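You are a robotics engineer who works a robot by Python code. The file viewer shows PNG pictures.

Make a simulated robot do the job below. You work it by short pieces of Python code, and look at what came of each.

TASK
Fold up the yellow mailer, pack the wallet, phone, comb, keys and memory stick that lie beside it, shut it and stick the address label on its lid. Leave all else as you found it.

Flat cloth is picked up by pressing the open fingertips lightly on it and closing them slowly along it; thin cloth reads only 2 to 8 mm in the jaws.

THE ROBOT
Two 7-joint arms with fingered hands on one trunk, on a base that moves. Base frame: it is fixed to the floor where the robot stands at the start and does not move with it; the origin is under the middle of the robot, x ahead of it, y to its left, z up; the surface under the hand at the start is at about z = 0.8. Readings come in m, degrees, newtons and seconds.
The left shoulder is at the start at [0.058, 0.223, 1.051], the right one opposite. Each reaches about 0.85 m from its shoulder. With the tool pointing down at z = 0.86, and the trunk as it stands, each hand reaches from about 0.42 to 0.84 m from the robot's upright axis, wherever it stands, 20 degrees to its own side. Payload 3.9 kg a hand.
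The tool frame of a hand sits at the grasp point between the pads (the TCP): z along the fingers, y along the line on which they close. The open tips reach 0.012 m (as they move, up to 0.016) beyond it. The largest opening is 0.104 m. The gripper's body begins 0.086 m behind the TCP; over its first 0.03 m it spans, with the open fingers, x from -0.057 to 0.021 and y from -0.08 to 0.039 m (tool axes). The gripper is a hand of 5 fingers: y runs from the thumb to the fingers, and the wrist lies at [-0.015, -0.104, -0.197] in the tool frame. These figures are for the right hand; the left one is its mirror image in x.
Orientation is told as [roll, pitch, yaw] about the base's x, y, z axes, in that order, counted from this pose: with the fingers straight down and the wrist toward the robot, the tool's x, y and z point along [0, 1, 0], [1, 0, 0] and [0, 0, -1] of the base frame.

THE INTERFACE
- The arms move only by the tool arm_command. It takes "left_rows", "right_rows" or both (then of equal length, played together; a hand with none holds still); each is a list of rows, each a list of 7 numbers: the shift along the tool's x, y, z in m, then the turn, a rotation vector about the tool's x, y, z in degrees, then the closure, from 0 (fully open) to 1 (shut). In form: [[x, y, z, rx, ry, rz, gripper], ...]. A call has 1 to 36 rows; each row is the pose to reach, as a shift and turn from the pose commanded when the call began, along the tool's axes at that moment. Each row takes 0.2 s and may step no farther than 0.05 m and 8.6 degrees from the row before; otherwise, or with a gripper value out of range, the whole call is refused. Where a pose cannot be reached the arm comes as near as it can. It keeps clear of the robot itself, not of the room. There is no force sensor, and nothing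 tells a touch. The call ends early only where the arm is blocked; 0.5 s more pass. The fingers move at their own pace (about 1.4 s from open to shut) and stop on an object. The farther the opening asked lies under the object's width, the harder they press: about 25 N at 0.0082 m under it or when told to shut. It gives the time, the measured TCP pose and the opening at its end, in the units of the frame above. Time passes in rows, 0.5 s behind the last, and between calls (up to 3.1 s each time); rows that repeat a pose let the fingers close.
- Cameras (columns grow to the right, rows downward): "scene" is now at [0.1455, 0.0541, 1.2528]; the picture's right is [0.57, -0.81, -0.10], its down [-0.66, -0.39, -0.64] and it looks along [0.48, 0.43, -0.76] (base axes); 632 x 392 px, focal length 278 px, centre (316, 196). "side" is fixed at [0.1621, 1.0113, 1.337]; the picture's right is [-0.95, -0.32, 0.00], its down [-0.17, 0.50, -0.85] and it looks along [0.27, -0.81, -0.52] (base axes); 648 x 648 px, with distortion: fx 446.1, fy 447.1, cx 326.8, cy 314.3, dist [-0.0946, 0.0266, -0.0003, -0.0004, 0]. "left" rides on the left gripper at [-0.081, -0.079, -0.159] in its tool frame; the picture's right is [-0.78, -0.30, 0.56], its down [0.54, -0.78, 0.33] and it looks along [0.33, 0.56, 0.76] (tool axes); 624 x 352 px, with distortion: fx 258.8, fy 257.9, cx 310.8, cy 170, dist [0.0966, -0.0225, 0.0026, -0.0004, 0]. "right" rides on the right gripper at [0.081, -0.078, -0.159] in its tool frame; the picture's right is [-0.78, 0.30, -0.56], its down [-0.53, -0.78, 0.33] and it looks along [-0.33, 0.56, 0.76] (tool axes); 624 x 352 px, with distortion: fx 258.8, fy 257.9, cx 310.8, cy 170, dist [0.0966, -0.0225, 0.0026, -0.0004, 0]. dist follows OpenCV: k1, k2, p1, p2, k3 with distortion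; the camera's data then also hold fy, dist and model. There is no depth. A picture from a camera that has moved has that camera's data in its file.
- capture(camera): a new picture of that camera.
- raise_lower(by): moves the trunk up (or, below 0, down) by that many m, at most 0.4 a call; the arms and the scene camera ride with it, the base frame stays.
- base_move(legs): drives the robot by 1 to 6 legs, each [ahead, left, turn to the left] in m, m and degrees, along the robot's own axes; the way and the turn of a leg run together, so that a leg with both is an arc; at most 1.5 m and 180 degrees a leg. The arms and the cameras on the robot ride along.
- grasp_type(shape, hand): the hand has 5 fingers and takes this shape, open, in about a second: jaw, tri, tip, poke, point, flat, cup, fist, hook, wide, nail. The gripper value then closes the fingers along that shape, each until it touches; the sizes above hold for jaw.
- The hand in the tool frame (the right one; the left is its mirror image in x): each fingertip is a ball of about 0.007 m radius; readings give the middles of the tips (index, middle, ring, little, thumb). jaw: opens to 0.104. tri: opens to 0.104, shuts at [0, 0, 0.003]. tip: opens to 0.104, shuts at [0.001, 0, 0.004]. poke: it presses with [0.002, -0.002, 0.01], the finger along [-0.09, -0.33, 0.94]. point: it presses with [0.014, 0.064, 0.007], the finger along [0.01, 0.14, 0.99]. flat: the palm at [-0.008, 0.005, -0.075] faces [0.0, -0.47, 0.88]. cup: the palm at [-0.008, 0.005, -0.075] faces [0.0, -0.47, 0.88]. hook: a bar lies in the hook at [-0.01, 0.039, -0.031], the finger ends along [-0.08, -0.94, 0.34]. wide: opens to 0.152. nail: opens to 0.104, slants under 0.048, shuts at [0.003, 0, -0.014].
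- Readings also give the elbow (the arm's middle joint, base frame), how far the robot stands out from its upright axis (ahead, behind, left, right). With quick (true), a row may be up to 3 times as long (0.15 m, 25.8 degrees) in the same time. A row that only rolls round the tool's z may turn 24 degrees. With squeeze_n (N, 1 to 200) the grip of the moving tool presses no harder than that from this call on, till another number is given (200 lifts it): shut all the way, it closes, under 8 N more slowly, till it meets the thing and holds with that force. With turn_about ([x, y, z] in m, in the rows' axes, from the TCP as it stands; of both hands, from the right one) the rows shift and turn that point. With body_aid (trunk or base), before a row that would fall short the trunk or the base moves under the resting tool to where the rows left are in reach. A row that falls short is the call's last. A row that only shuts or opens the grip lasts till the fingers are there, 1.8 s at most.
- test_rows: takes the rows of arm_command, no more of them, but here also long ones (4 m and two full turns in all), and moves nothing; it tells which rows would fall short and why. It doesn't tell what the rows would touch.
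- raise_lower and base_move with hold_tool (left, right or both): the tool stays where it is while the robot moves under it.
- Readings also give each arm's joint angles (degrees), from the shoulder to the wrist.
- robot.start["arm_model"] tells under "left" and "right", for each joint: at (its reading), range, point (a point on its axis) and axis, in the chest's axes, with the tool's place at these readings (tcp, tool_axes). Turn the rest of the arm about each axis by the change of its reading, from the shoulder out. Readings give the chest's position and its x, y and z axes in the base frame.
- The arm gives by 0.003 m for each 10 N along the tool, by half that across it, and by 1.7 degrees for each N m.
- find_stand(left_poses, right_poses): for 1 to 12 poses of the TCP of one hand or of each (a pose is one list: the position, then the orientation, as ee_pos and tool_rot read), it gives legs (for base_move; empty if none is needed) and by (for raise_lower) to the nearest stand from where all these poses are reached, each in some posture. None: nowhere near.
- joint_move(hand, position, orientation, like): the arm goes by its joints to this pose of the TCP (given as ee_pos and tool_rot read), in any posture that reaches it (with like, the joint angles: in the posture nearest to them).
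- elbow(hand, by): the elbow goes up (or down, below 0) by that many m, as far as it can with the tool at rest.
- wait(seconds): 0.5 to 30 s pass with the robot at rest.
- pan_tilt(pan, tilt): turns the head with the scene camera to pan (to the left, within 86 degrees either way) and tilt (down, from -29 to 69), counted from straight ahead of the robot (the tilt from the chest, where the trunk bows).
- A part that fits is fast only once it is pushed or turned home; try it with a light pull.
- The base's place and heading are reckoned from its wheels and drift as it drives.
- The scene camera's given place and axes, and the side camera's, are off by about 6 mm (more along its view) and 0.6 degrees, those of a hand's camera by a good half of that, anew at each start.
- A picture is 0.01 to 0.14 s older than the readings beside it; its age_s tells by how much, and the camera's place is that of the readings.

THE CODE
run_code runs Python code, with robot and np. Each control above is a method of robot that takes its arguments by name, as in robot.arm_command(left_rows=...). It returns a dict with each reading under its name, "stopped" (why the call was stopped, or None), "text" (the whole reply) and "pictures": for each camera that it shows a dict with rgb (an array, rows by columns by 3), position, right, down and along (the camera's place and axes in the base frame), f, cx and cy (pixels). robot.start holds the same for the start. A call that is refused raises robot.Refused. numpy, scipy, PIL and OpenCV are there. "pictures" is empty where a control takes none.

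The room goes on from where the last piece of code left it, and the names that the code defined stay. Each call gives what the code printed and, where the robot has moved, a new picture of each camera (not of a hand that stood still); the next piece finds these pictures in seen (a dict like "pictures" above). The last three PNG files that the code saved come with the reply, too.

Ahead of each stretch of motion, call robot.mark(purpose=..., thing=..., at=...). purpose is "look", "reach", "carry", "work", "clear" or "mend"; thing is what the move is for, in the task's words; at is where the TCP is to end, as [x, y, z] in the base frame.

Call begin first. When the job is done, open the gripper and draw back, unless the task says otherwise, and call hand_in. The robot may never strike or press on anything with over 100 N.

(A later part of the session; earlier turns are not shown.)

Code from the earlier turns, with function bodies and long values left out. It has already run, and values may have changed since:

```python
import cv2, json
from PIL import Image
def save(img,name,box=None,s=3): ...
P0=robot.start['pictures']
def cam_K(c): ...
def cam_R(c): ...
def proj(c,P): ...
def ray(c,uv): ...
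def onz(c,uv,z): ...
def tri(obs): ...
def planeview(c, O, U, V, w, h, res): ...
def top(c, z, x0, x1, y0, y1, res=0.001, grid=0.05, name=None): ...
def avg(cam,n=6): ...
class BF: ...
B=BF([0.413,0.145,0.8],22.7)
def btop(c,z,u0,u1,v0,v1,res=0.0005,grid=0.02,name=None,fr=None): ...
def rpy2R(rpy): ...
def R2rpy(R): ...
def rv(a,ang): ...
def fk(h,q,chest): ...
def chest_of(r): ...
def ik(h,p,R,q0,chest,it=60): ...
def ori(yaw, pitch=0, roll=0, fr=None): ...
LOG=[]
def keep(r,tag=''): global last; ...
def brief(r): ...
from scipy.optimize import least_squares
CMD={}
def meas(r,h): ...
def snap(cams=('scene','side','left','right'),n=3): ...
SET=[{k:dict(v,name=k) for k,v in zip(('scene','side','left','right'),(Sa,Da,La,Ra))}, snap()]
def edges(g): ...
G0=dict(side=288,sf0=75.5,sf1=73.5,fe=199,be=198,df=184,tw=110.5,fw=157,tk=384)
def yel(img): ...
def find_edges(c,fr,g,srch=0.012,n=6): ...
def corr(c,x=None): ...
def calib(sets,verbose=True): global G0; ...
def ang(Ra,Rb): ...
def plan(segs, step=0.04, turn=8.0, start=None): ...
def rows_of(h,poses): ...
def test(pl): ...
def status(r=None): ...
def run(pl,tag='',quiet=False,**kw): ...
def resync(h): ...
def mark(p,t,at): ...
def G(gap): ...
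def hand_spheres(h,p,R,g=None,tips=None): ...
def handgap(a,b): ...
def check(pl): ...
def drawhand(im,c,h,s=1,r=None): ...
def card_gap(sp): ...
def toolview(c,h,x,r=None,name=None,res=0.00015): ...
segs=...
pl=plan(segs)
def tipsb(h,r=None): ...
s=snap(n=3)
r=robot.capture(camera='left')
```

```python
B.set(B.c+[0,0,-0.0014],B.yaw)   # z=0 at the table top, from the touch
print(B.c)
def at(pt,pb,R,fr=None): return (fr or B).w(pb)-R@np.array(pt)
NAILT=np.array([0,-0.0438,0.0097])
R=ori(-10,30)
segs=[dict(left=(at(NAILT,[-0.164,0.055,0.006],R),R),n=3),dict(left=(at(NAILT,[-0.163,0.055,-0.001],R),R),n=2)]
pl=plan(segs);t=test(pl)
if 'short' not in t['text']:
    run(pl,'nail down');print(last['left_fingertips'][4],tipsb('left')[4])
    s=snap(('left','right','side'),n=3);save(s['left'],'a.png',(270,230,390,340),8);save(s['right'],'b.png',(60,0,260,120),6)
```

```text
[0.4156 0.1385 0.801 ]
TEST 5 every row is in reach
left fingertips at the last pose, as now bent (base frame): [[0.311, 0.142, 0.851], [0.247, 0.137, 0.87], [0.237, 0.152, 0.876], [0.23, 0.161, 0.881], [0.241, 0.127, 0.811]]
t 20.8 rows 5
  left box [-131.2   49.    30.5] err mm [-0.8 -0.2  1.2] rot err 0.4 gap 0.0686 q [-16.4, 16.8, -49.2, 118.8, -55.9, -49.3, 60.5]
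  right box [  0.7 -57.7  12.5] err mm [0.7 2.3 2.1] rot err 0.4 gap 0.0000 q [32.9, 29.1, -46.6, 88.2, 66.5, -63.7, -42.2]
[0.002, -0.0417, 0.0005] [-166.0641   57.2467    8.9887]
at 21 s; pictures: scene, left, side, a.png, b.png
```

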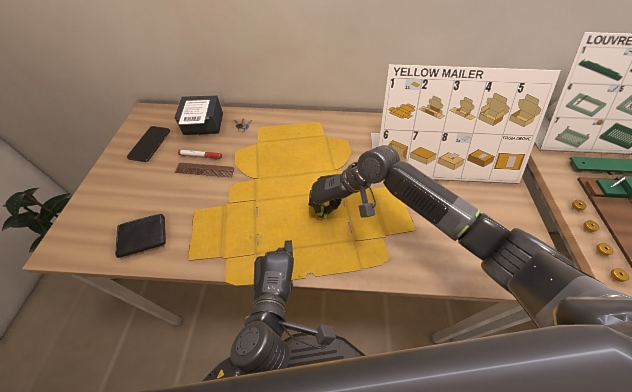

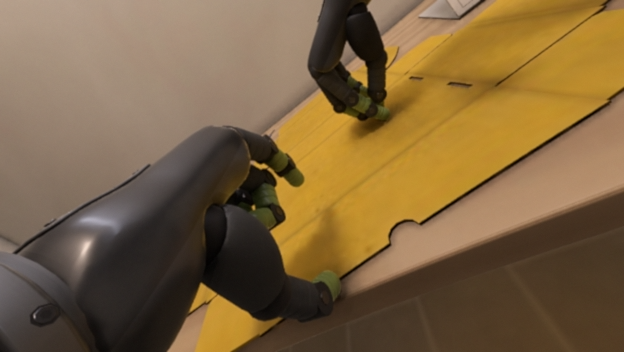

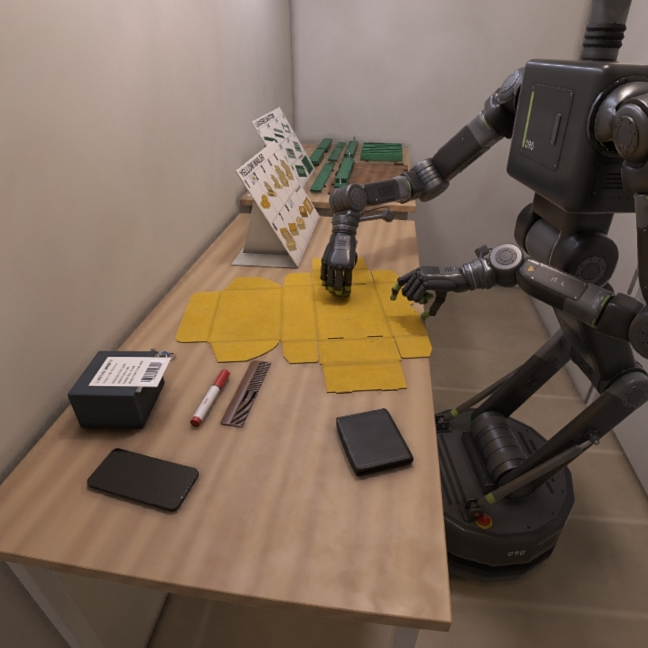

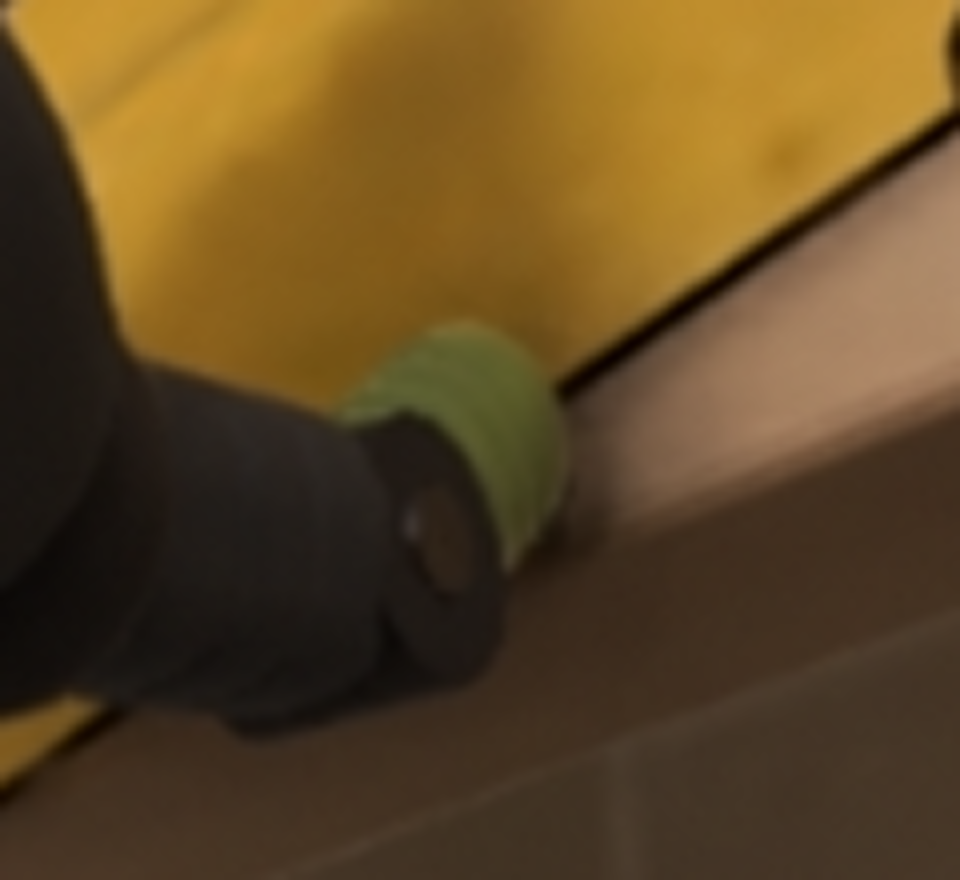

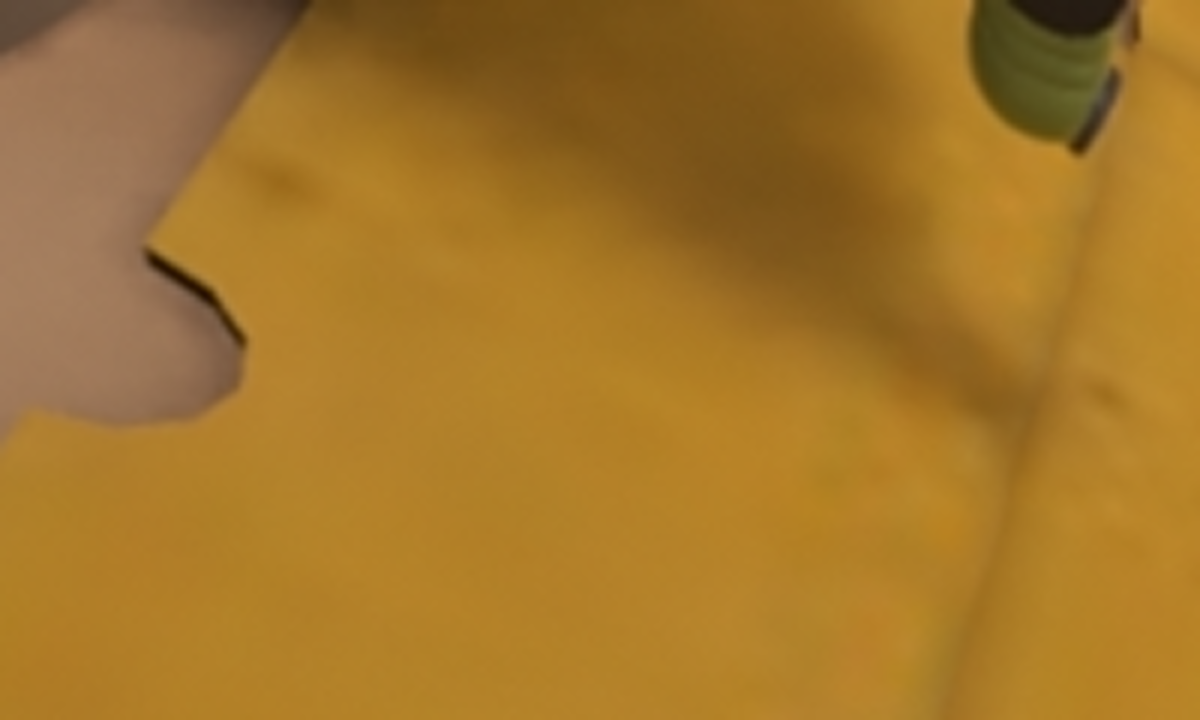

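```python
mark('work','yellow mailer front wall',B.w([-0.12,0.05,0.06]))
UC=0.079
def arcF(th,rho,off,v): # front wall: point at distance rho from crease, off outside the wall
    t=np.radians(th);return np.array([-UC-rho*np.cos(t)-off*np.sin(t),v,0.0008+rho*np.sin(t)-off*np.cos(t)])
R=ori(-10,30)
segs=[dict(left=(at(NAILT,[-0.152,0.055,-0.001],R),R),n=3)]+[dict(left=(at(NAILT,arcF(th,0.073,0.0015,0.055),R),R)) for th in (2,5,9,14,20)]
pl=plan(segs);run(pl,'scoop');print(last['left_fingertips'][4],tipsb('left')[4],last['right_fingertips'])
```

```text
t 22.9 rows 8
  left box [-117.    49.9   55.5] err mm [-1.5  0.7  0.9] rot err 0.4 gap 0.0689 q [-13.4, 16.8, -49.4, 122.1, -50.5, -52.8, 55.5]
  right box [  2.4 -59.2  13.1] err mm [2.4 0.8 2.7] rot err 0.4 gap 0.0000 q [32.9, 29.0, -46.6, 88.0, 66.4, -63.5, -42.4]
[0.0024, -0.0419, 0.0004] [-151.9612   58.643    33.9744] [[0.0058, 0.0001, 0.0023], [-0.0114, 0.0053, 0.0028], [-0.0279, 0.0042, 0.0008], [-0.0433, 0.0062, -0.0121], [-0.0023, 0.0052, -0.0017]]
at 23 s; pictures: scene, left, side
```

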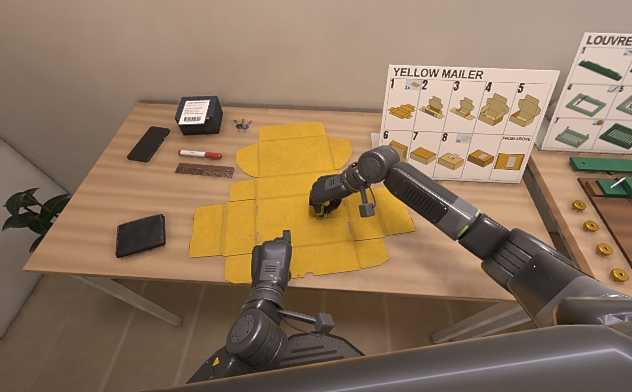

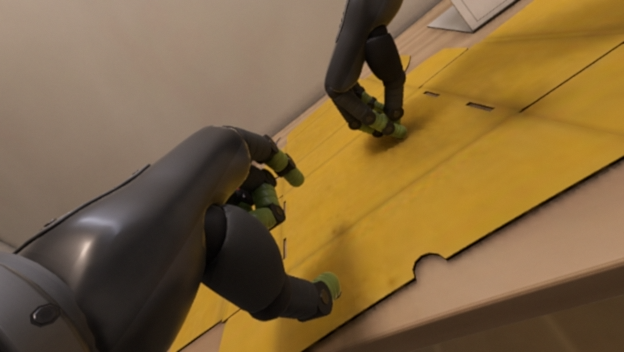

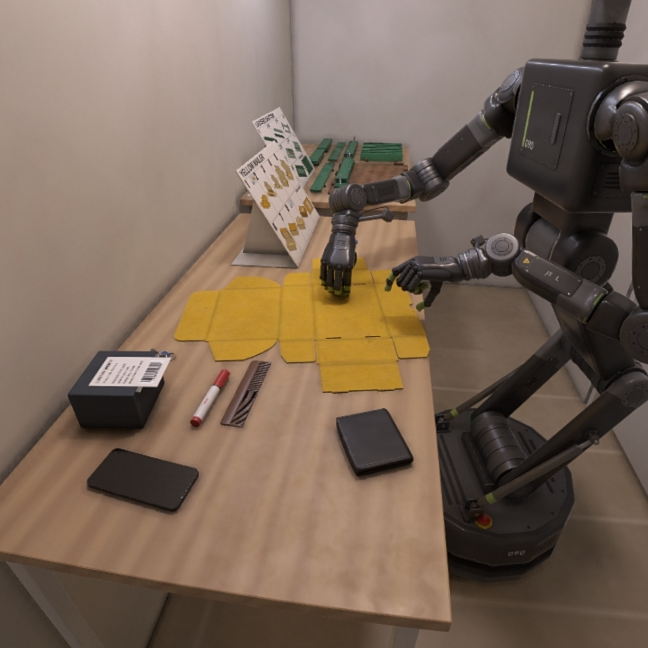

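```python
def fit_blank(s,use=None):
    obs=[(corr(c),find_edges(corr(c),B,G0)) for k,c in s.items() if k!='side'];E=edges(G0)
    def res(x):
        fr=BF([x[0],x[1],B.c[2]],x[2]);out=[]
        for c,o in obs:
            o=[(e,u) for e,u in o if use is None or use(e)]
            if not o: continue
            uv=np.array([u for e,u in o]);Q=fr.b(onz(c,uv,fr.c[2]+0.0025))[:,:2]*1000
            p0=np.array([E[e][0] for e,u in o],float);p1=np.array([E[e][1] for e,u in o],float);d=(p1-p0);d/=np.linalg.norm(d,axis=1)[:,None]
            out.append((Q-p0)[:,0]*d[:,1]-(Q-p0)[:,1]*d[:,0])
        return np.concatenate(out)
    z=least_squares(res,[B.c[0],B.c[1],B.yaw],loss='soft_l1',x_scale=[.001,.001,.3]);print('shift',B.b([z.x[0],z.x[1],B.c[2]])*1000,z.x[2]-B.yaw,'n',len(z.fun),'rms',np.sqrt(np.mean(z.fun**2)));return z.x
s=snap(n=3);x=fit_blank(s)
save(s['left'],'a.png',(290,140,624,352),4);save(s['side'],'b.png',(360,260,460,370),9);save(SET[-1]['side'],'c.png',(360,260,460,370),9)
```

```text
shift [ 3.3185 -0.7188  0.    ] -0.6771239711078358 n 135 rms 0.9235323695731236
at 23 s; pictures: a.png, b.png, c.png
```

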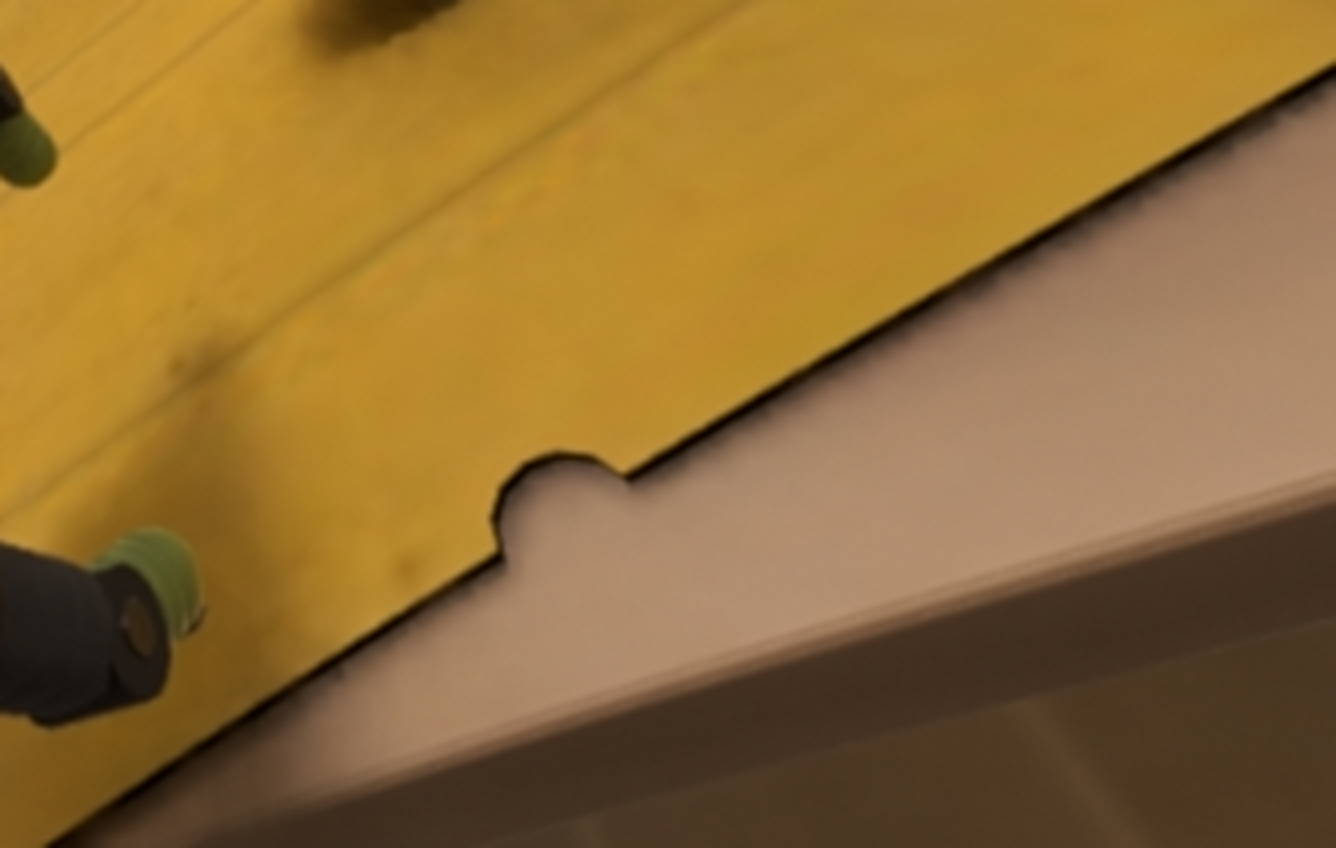

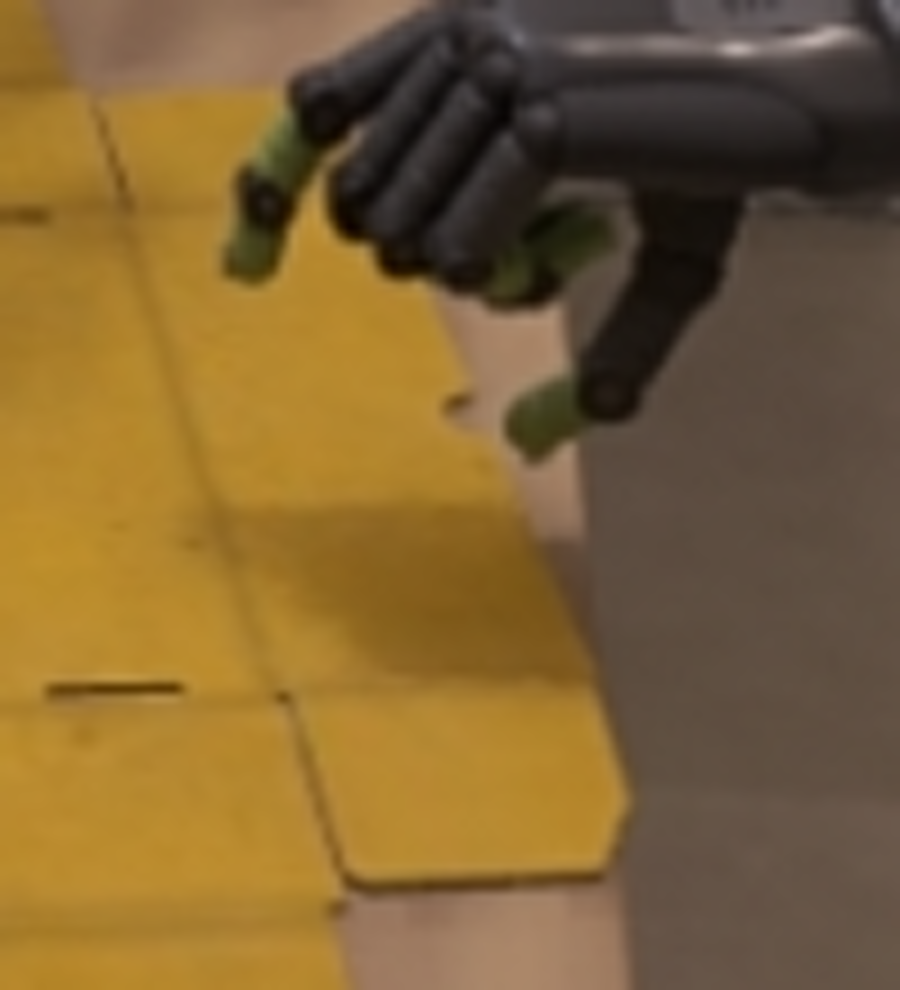

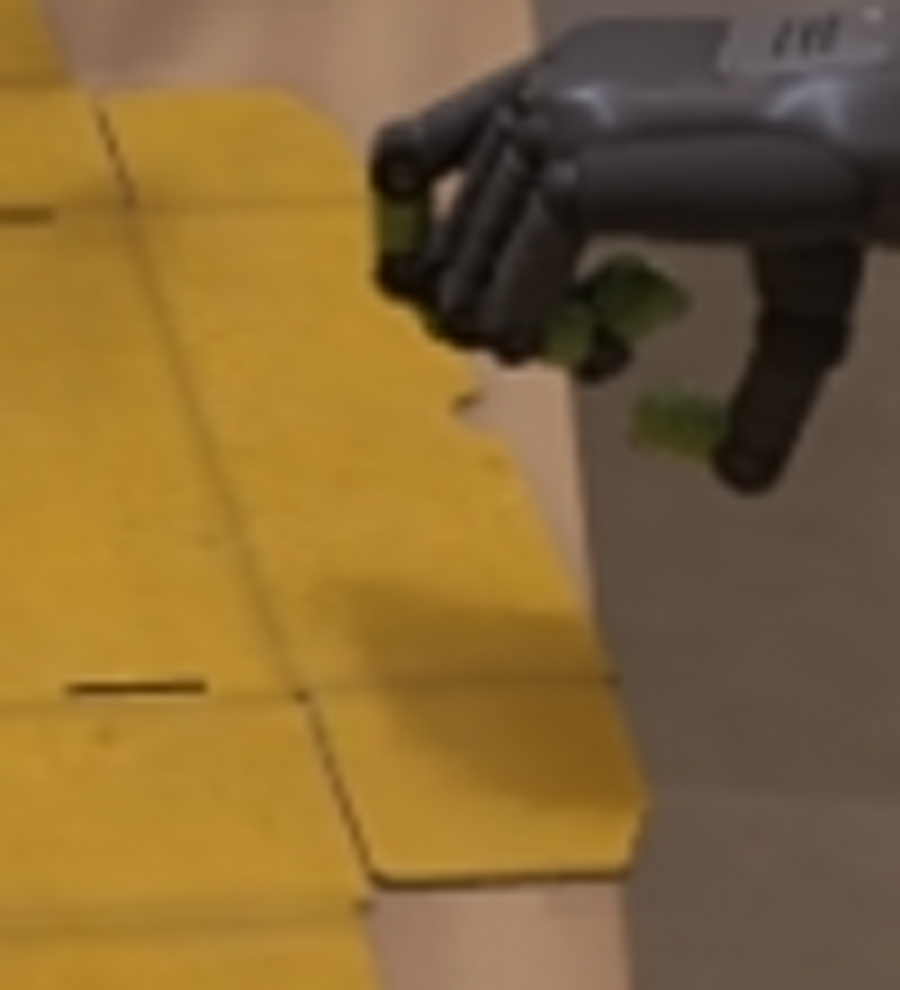

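```python
B.set([x[0],x[1],B.c[2]],x[2])
MOUNT={'left':(np.array([-0.081,-0.079,-0.159]),None),'right':(np.array([0.081,-0.078,-0.159]),None)}
for h in MOUNT:
    p,R=meas(robot.start,h); M=cam_R(P0[h])@R; MOUNT[h]=(MOUNT[h][0],M); print(M)
def toolcam(c,h):
    d=dict(c);d['position']=MOUNT[h][0];d['right'],d['down'],d['along']=MOUNT[h][1];d['name']=h;return corr(d)
s=snap(n=8)
tc=toolcam(s['left'],'left')
save(s['left'],'a.png',(295,255,355,325),14)
p,R=CMD['left'][:2]
cs=corr(s['side']);ts=dict(cs);ts['position']=R.T@(cs['position']-p);ts['right'],ts['down'],ts['along']=cam_R(cs)@R
def tv(c,x,name,res=0.00006,y1=-0.02,z0=-0.03,W=0.05,H=0.055):
    im=planeview(c,np.array([x,y1,z0]),[0,-1,0],[0,0,1],int(W/res),int(H/res),res)
    for y in np.arange(y1-W,y1+1e-6,0.005):
        for z in np.arange(z0,z0+H,0.005):
            cv2.drawMarker(im,(int((y1-y)/res),int((z-z0)/res)),(0,255,255),cv2.MARKER_CROSS,7,1)
            cv2.putText(im,'%d'%round(z*1000),(2,int((z-z0)/res)),0,0.45,(255,255,255),1)
        cv2.putText(im,'%d'%round(y*1000),(int((y1-y)/res),25),0,0.45,(255,255,255),1)
    Image.fromarray(im).save(name)
tv(ts,0.002,'b.png');tv(tc,-0.003,'c.png')
```

```text
[[-0.7769 -0.2955  0.556 ]
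 [ 0.5338 -0.7774  0.3326]
 [ 0.334   0.5552  0.7617]]
[[-0.7777  0.2953 -0.5549]
 [-0.5339 -0.7762  0.3353]
 [-0.3316  0.5571  0.7614]]
at 23 s; pictures: a.png, b.png, c.png
```

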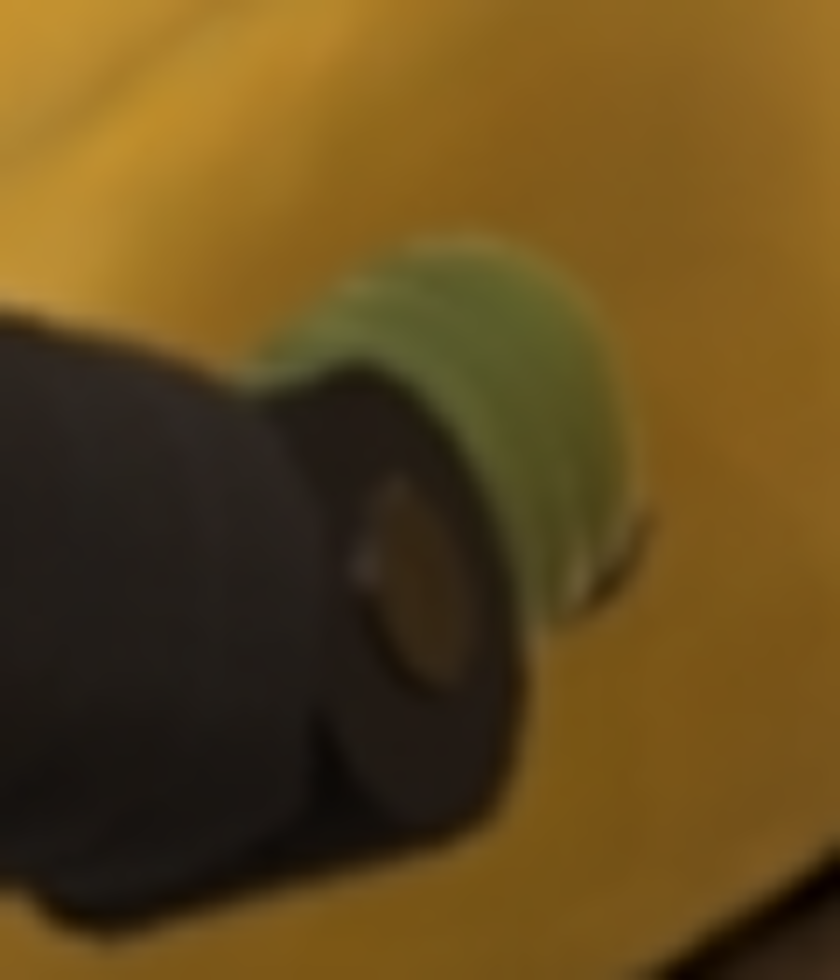

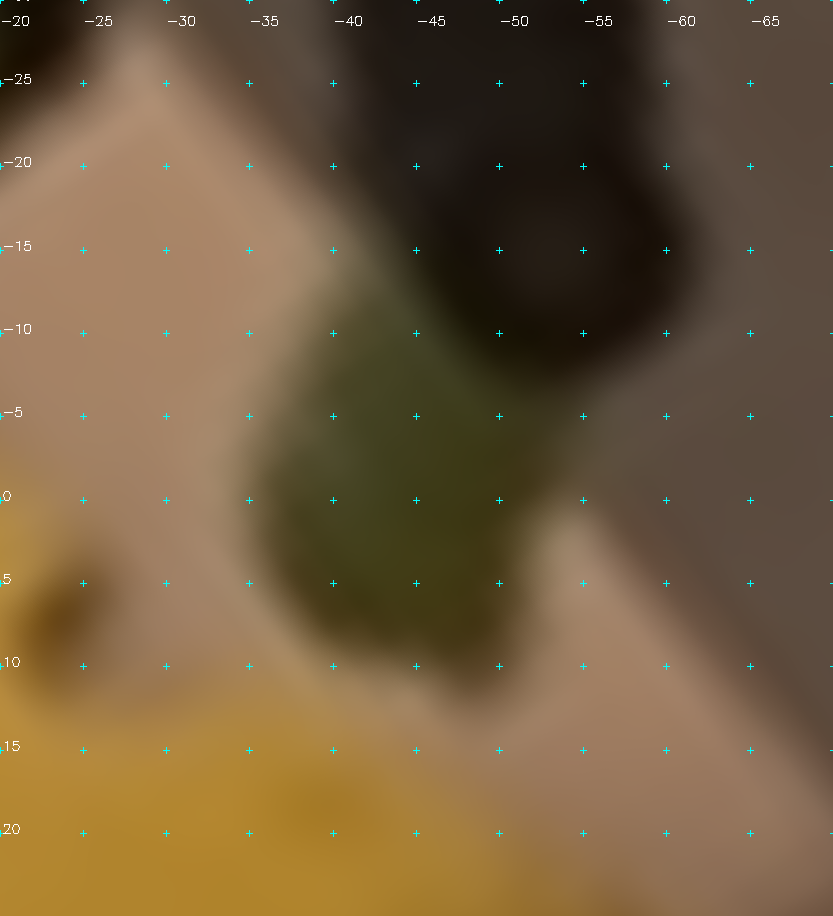

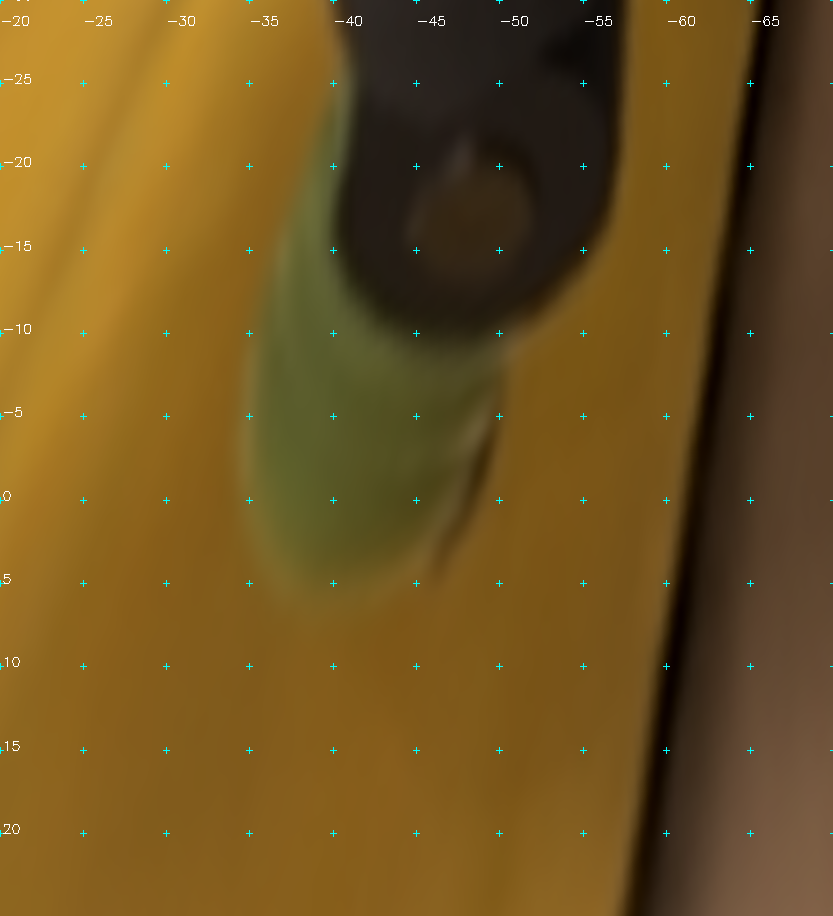

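```python
NAILT=np.array([0.001,-0.0455,0.0115])
mark('mend','yellow mailer front wall',B.w([-0.12,0.05,0.06]))
R=ori(-10,42);v=0.05
pr=CMD['right'][0].copy();pr[2]-=0.0045
segs=[dict(left=(at(NAILT,[-0.162,v,0.008],R),R),right=(pr,),n=3),dict(left=(at(NAILT,[-0.161,v,-0.0015],R),R),n=2),dict(left=(at(NAILT,[-0.1535,v,-0.0015],R),R),n=3)]
segs+=[dict(left=(at(NAILT,[u/1000,v,z/1000],R),R)) for u,z in ((-152.7,0.5),(-151.8,3),(-150.8,6),(-149.5,10),(-148,15),(-145.5,22))]
pl=plan(segs);t=test(pl)
if 'short' not in t['text']:
    run(pl,'scoop2');print(last['left_fingertips'][4],tipsb('left')[4],last['right_fingertips'])
```

```text
TEST 14 every row is in reach
left fingertips at the last pose, as now bent (base frame): [[0.321, 0.143, 0.89], [0.255, 0.138, 0.895], [0.244, 0.152, 0.899], [0.236, 0.162, 0.904], [0.26, 0.132, 0.834]]
right fingertips at the last pose, as now bent (base frame): [[0.434, 0.084, 0.803], [0.451, 0.091, 0.803], [0.466, 0.092, 0.805], [0.481, 0.097, 0.818], [0.441, 0.09, 0.807]]
t 26.5 rows 14
  left box [-119.9   44.    62. ] err mm [ 0.  -0.5  1. ] rot err 0.4 gap 0.0674 q [-13.5, 20.2, -53.4, 117.5, -71.6, -47.4, 75.2]
  right box [  0.4 -56.7  12.5] err mm [3.1 2.6 6.6] rot err 0.8 gap 0.0000 q [33.0, 28.8, -46.6, 87.7, 66.4, -63.2, -42.6]
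[0.001, -0.0424, -0.0006] [-150.9845   50.6279   33.9292] [[0.0061, -0.0003, 0.0016], [-0.0114, 0.0053, 0.0028], [-0.0279, 0.0042, 0.0008], [-0.0433, 0.0062, -0.0121], [-0.0023, 0.0052, -0.0017]]
at 27 s; pictures: scene, left, side
```

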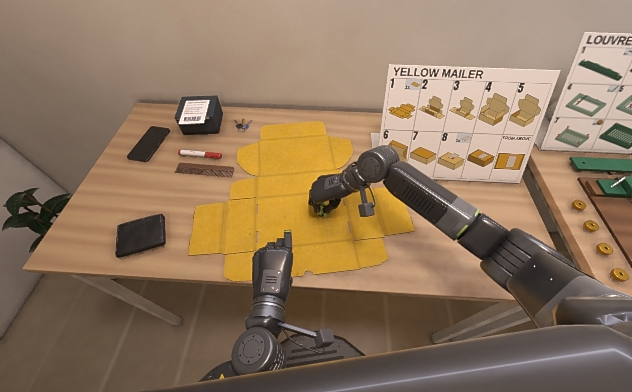

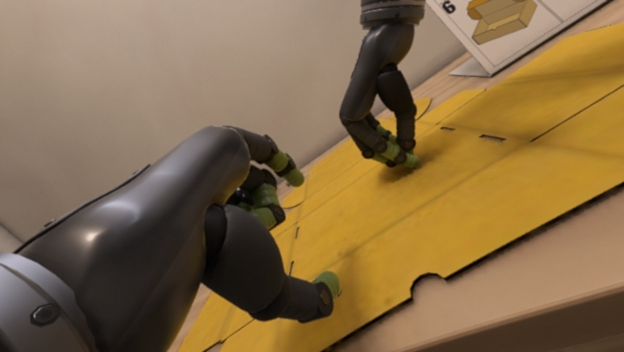

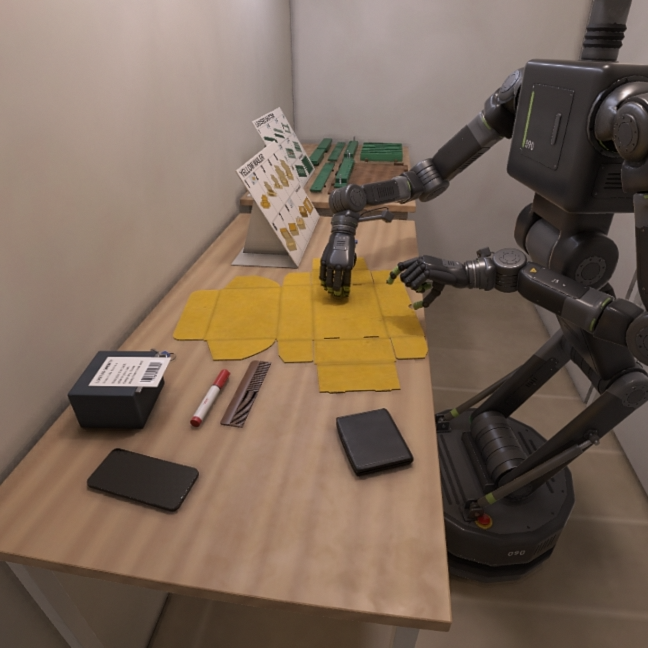

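```python
s=snap(n=6);x=fit_blank(s,use=lambda e:e%9 not in (3,7))
B.set([x[0],x[1],B.c[2]],x[2])
save(s['left'],'a.png',(320,160,624,352),4);save(s['side'],'b.png',(360,260,460,370),9);save(s['right'],'c.png',(0,0,260,260),4)
```

```text
shift [2.4338 0.6684 0.    ] -0.7093732464235778 n 117 rms 1.6061165811753104
at 27 s; pictures: a.png, b.png, c.png
```

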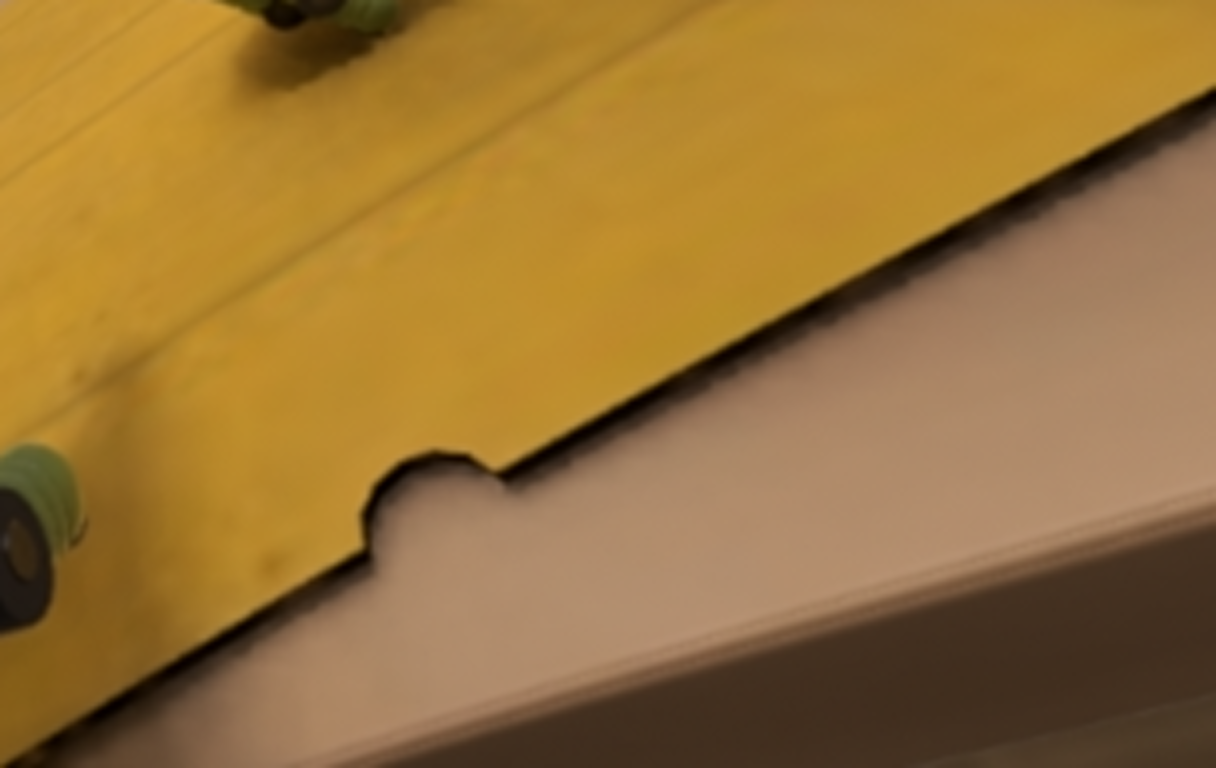

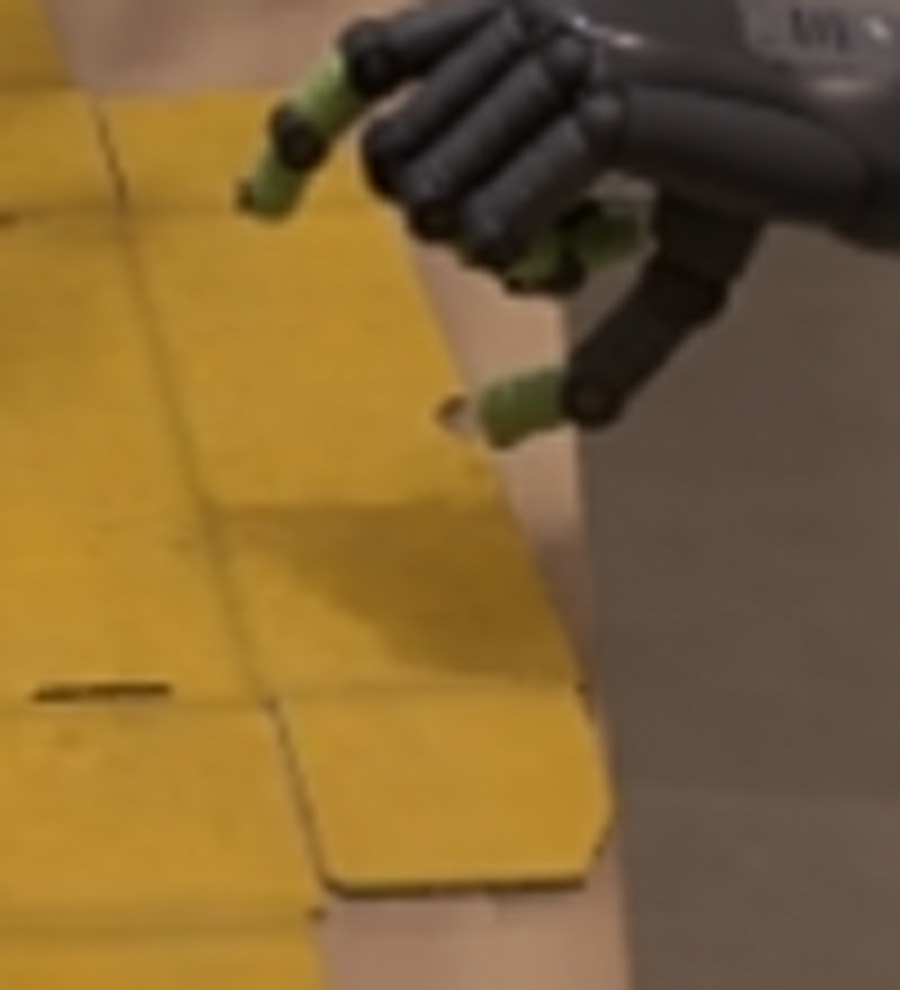

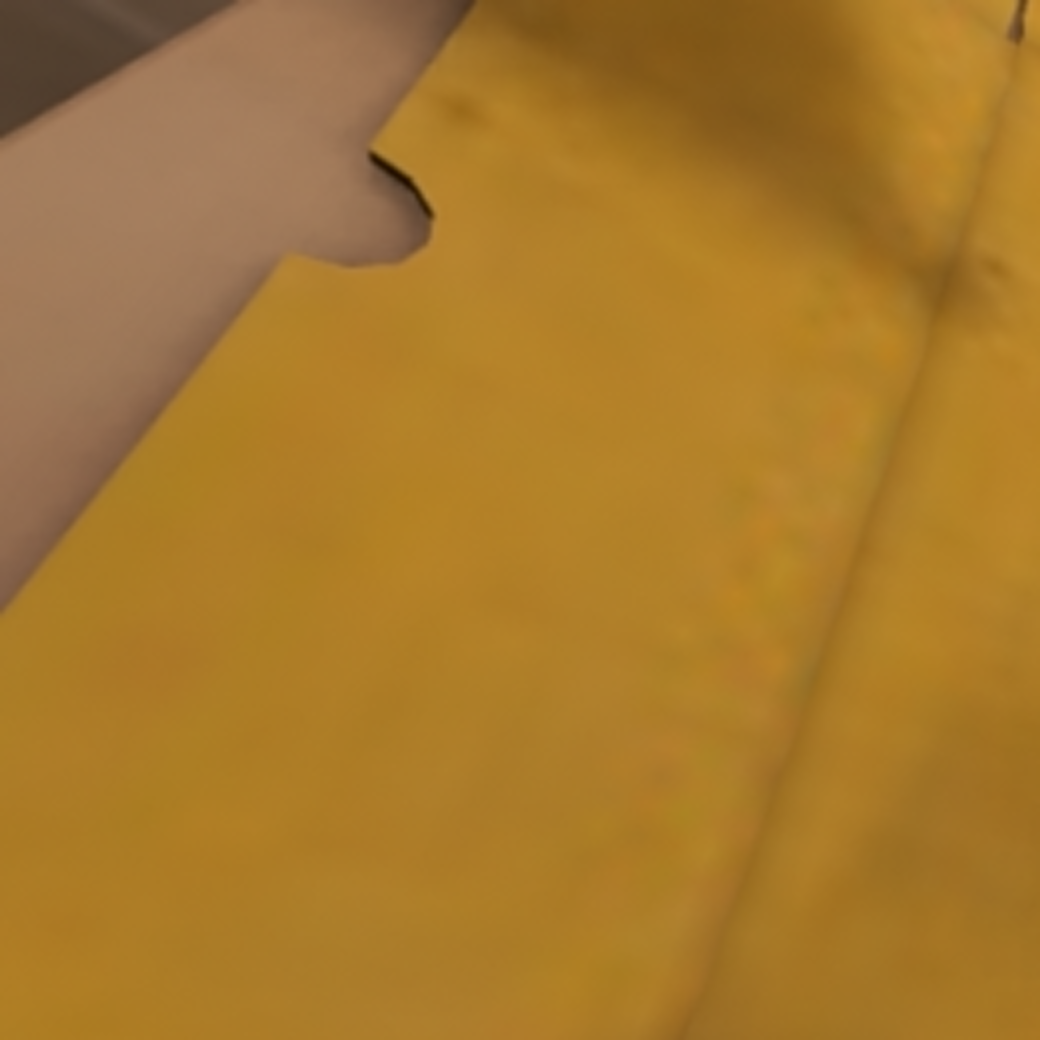

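```python
R=ori(-10,42);v=0.05
segs=[dict(left=(at(NAILT,[-0.162,v,0.010],R),R),n=2),dict(left=(at(NAILT,[-0.161,v,-0.001],R),R),n=2),dict(left=(at(NAILT,[-0.1515,v,-0.001],R),R),n=3)]
segs+=[dict(left=(at(NAILT,[u/1000,v,z/1000],R),R)) for u,z in ((-151.2,2),(-150.6,6),(-149.5,11),(-148,17),(-145.5,24))]
pl=plan(segs);run(pl,'scoop3');print(last['left_fingertips'][4],tipsb('left')[4],last['right_fingertips'])
```

```text
t 29.7 rows 12
  left box [-120.5   45.1   64.6] err mm [-0.6  0.6  1.6] rot err 0.3 gap 0.0687 q [-13.6, 20.6, -52.6, 118.0, -70.5, -46.5, 74.6]
  right box [ -1.3 -57.4  12.6] err mm [3.  2.7 6.7] rot err 0.7 gap 0.0000 q [33.0, 28.8, -46.6, 87.7, 66.4, -63.2, -42.6]
[0.0009, -0.0411, 0.0001] [-150.2333   51.2555   36.8861] [[0.0061, -0.0003, 0.0016], [-0.0114, 0.0053, 0.0028], [-0.0279, 0.0042, 0.0008], [-0.0433, 0.0062, -0.0121], [-0.0023, 0.0052, -0.0017]]
at 30 s; pictures: scene, side
```

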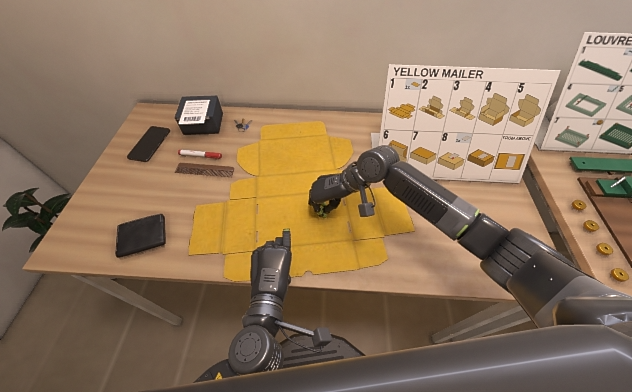

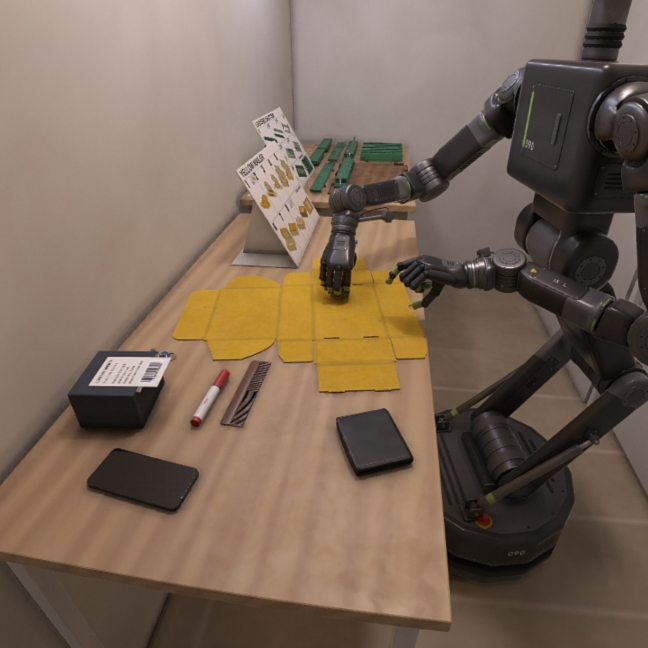

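```python
s=snap(n=6);x=fit_blank(s,use=lambda e:e%9 not in (3,7))
save(s['left'],'a.png',(280,160,624,352),4);save(s['side'],'b.png',(360,260,460,370),9)
# edge position and height from two hand cameras
def hc(s,h,pose=None):
    p,R=pose or CMD[h][:2]; d=dict(s[h]);d['position']=p+R@MOUNT[h][0];d['right'],d['down'],d['along']=MOUNT[h][1]@R.T;return corr(d)
a=btop(corr(s['left']),0.002,-0.19,-0.06,-0.06,0.1,res=0.0002,grid=0.01);b=btop(corr(s['right']),0.002,-0.19,-0.06,-0.06,0.1,res=0.0002,grid=0.01)
Image.fromarray(np.hstack([a,b])).save('c.png')
```

```text
shift [0.4906 0.2838 0.    ] -0.17421186963595048 n 121 rms 0.9633839987529159
at 30 s; pictures: a.png, b.png, c.png
```

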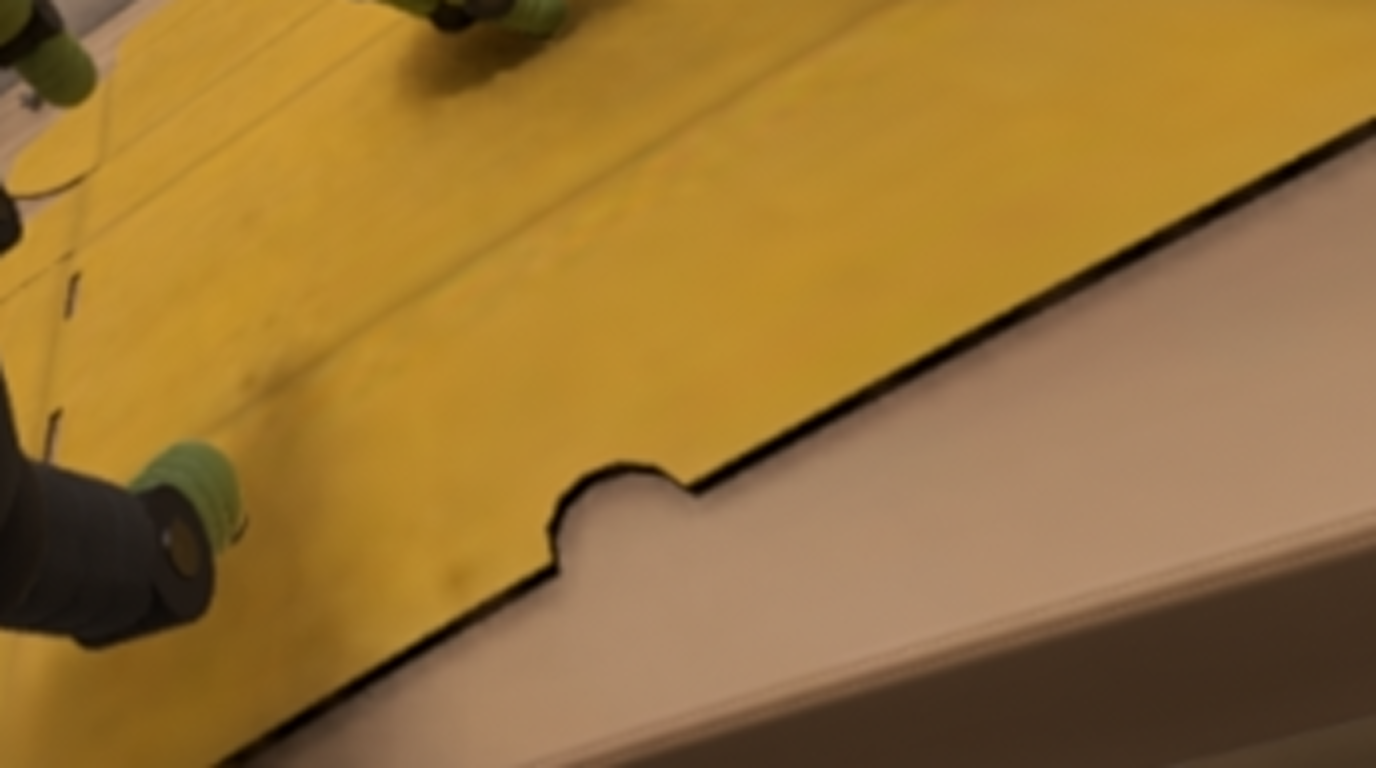

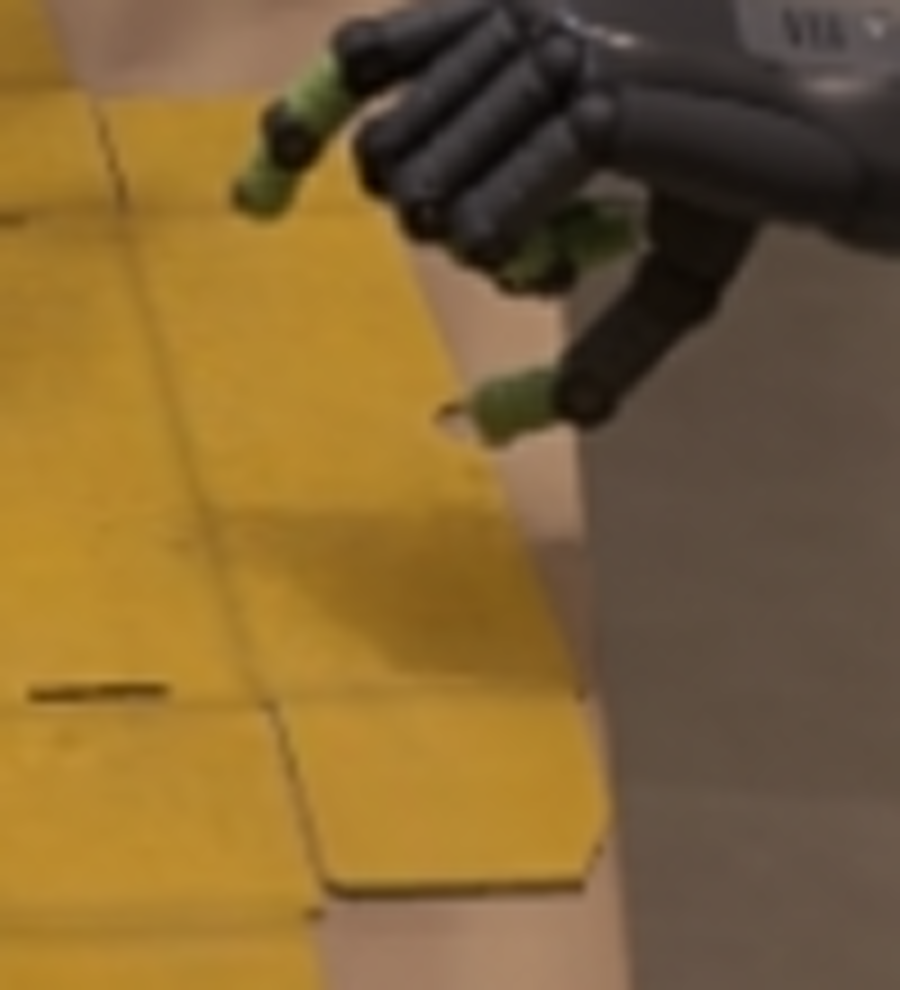

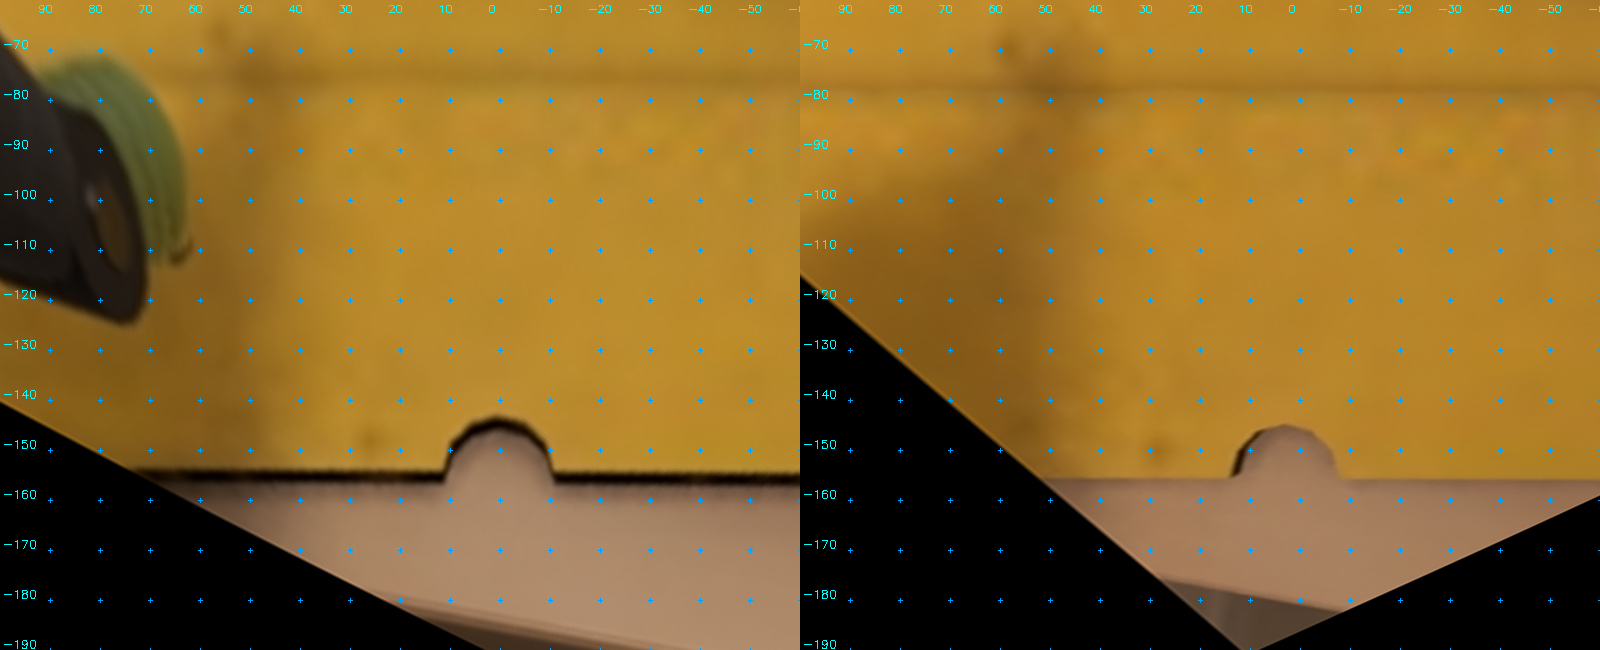

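```python
B.set([x[0],x[1],B.c[2]],x[2])
R=ori(-8,44);v=0.026
segs=[dict(left=(at(NAILT,[-0.163,v,0.010],R),R),n=3),dict(left=(at(NAILT,[-0.162,v,-0.004],R),R),n=3)]
pl=plan(segs);t=test(pl)
if 'short' not in t['text']:
    run(pl,'nail down');print(last['left_fingertips'][4],tipsb('left')[4])
    s=snap(('left','right','side'),n=4);save(s['left'],'a.png',(290,235,400,335),9);save(s['right'],'b.png',(50,0,170,80),10);save(s['side'],'c.png',(390,280,450,330),16)
```

```text
TEST 6 every row is in reach
left fingertips at the last pose, as now bent (base frame): [[0.314, 0.119, 0.866], [0.248, 0.113, 0.869], [0.236, 0.127, 0.873], [0.229, 0.137, 0.877], [0.256, 0.107, 0.81]]
t 31.6 rows 6
  left box [-138.2   22.1   36.8] err mm [-0.5  0.6  0.9] rot err 0.2 gap 0.0687 q [-9.1, 20.0, -62.8, 109.8, -80.1, -55.3, 86.6]
  right box [ -1.6 -57.7  12.5] err mm [3.  2.7 6.6] rot err 0.8 gap 0.0000 q [33.0, 28.8, -46.6, 87.5, 66.4, -63.1, -42.7]
[0.0009, -0.0411, 0.0001] [-167.1984   27.1738    8.1448]
at 32 s; pictures: scene, left, side, a.png, b.png, c.png
```

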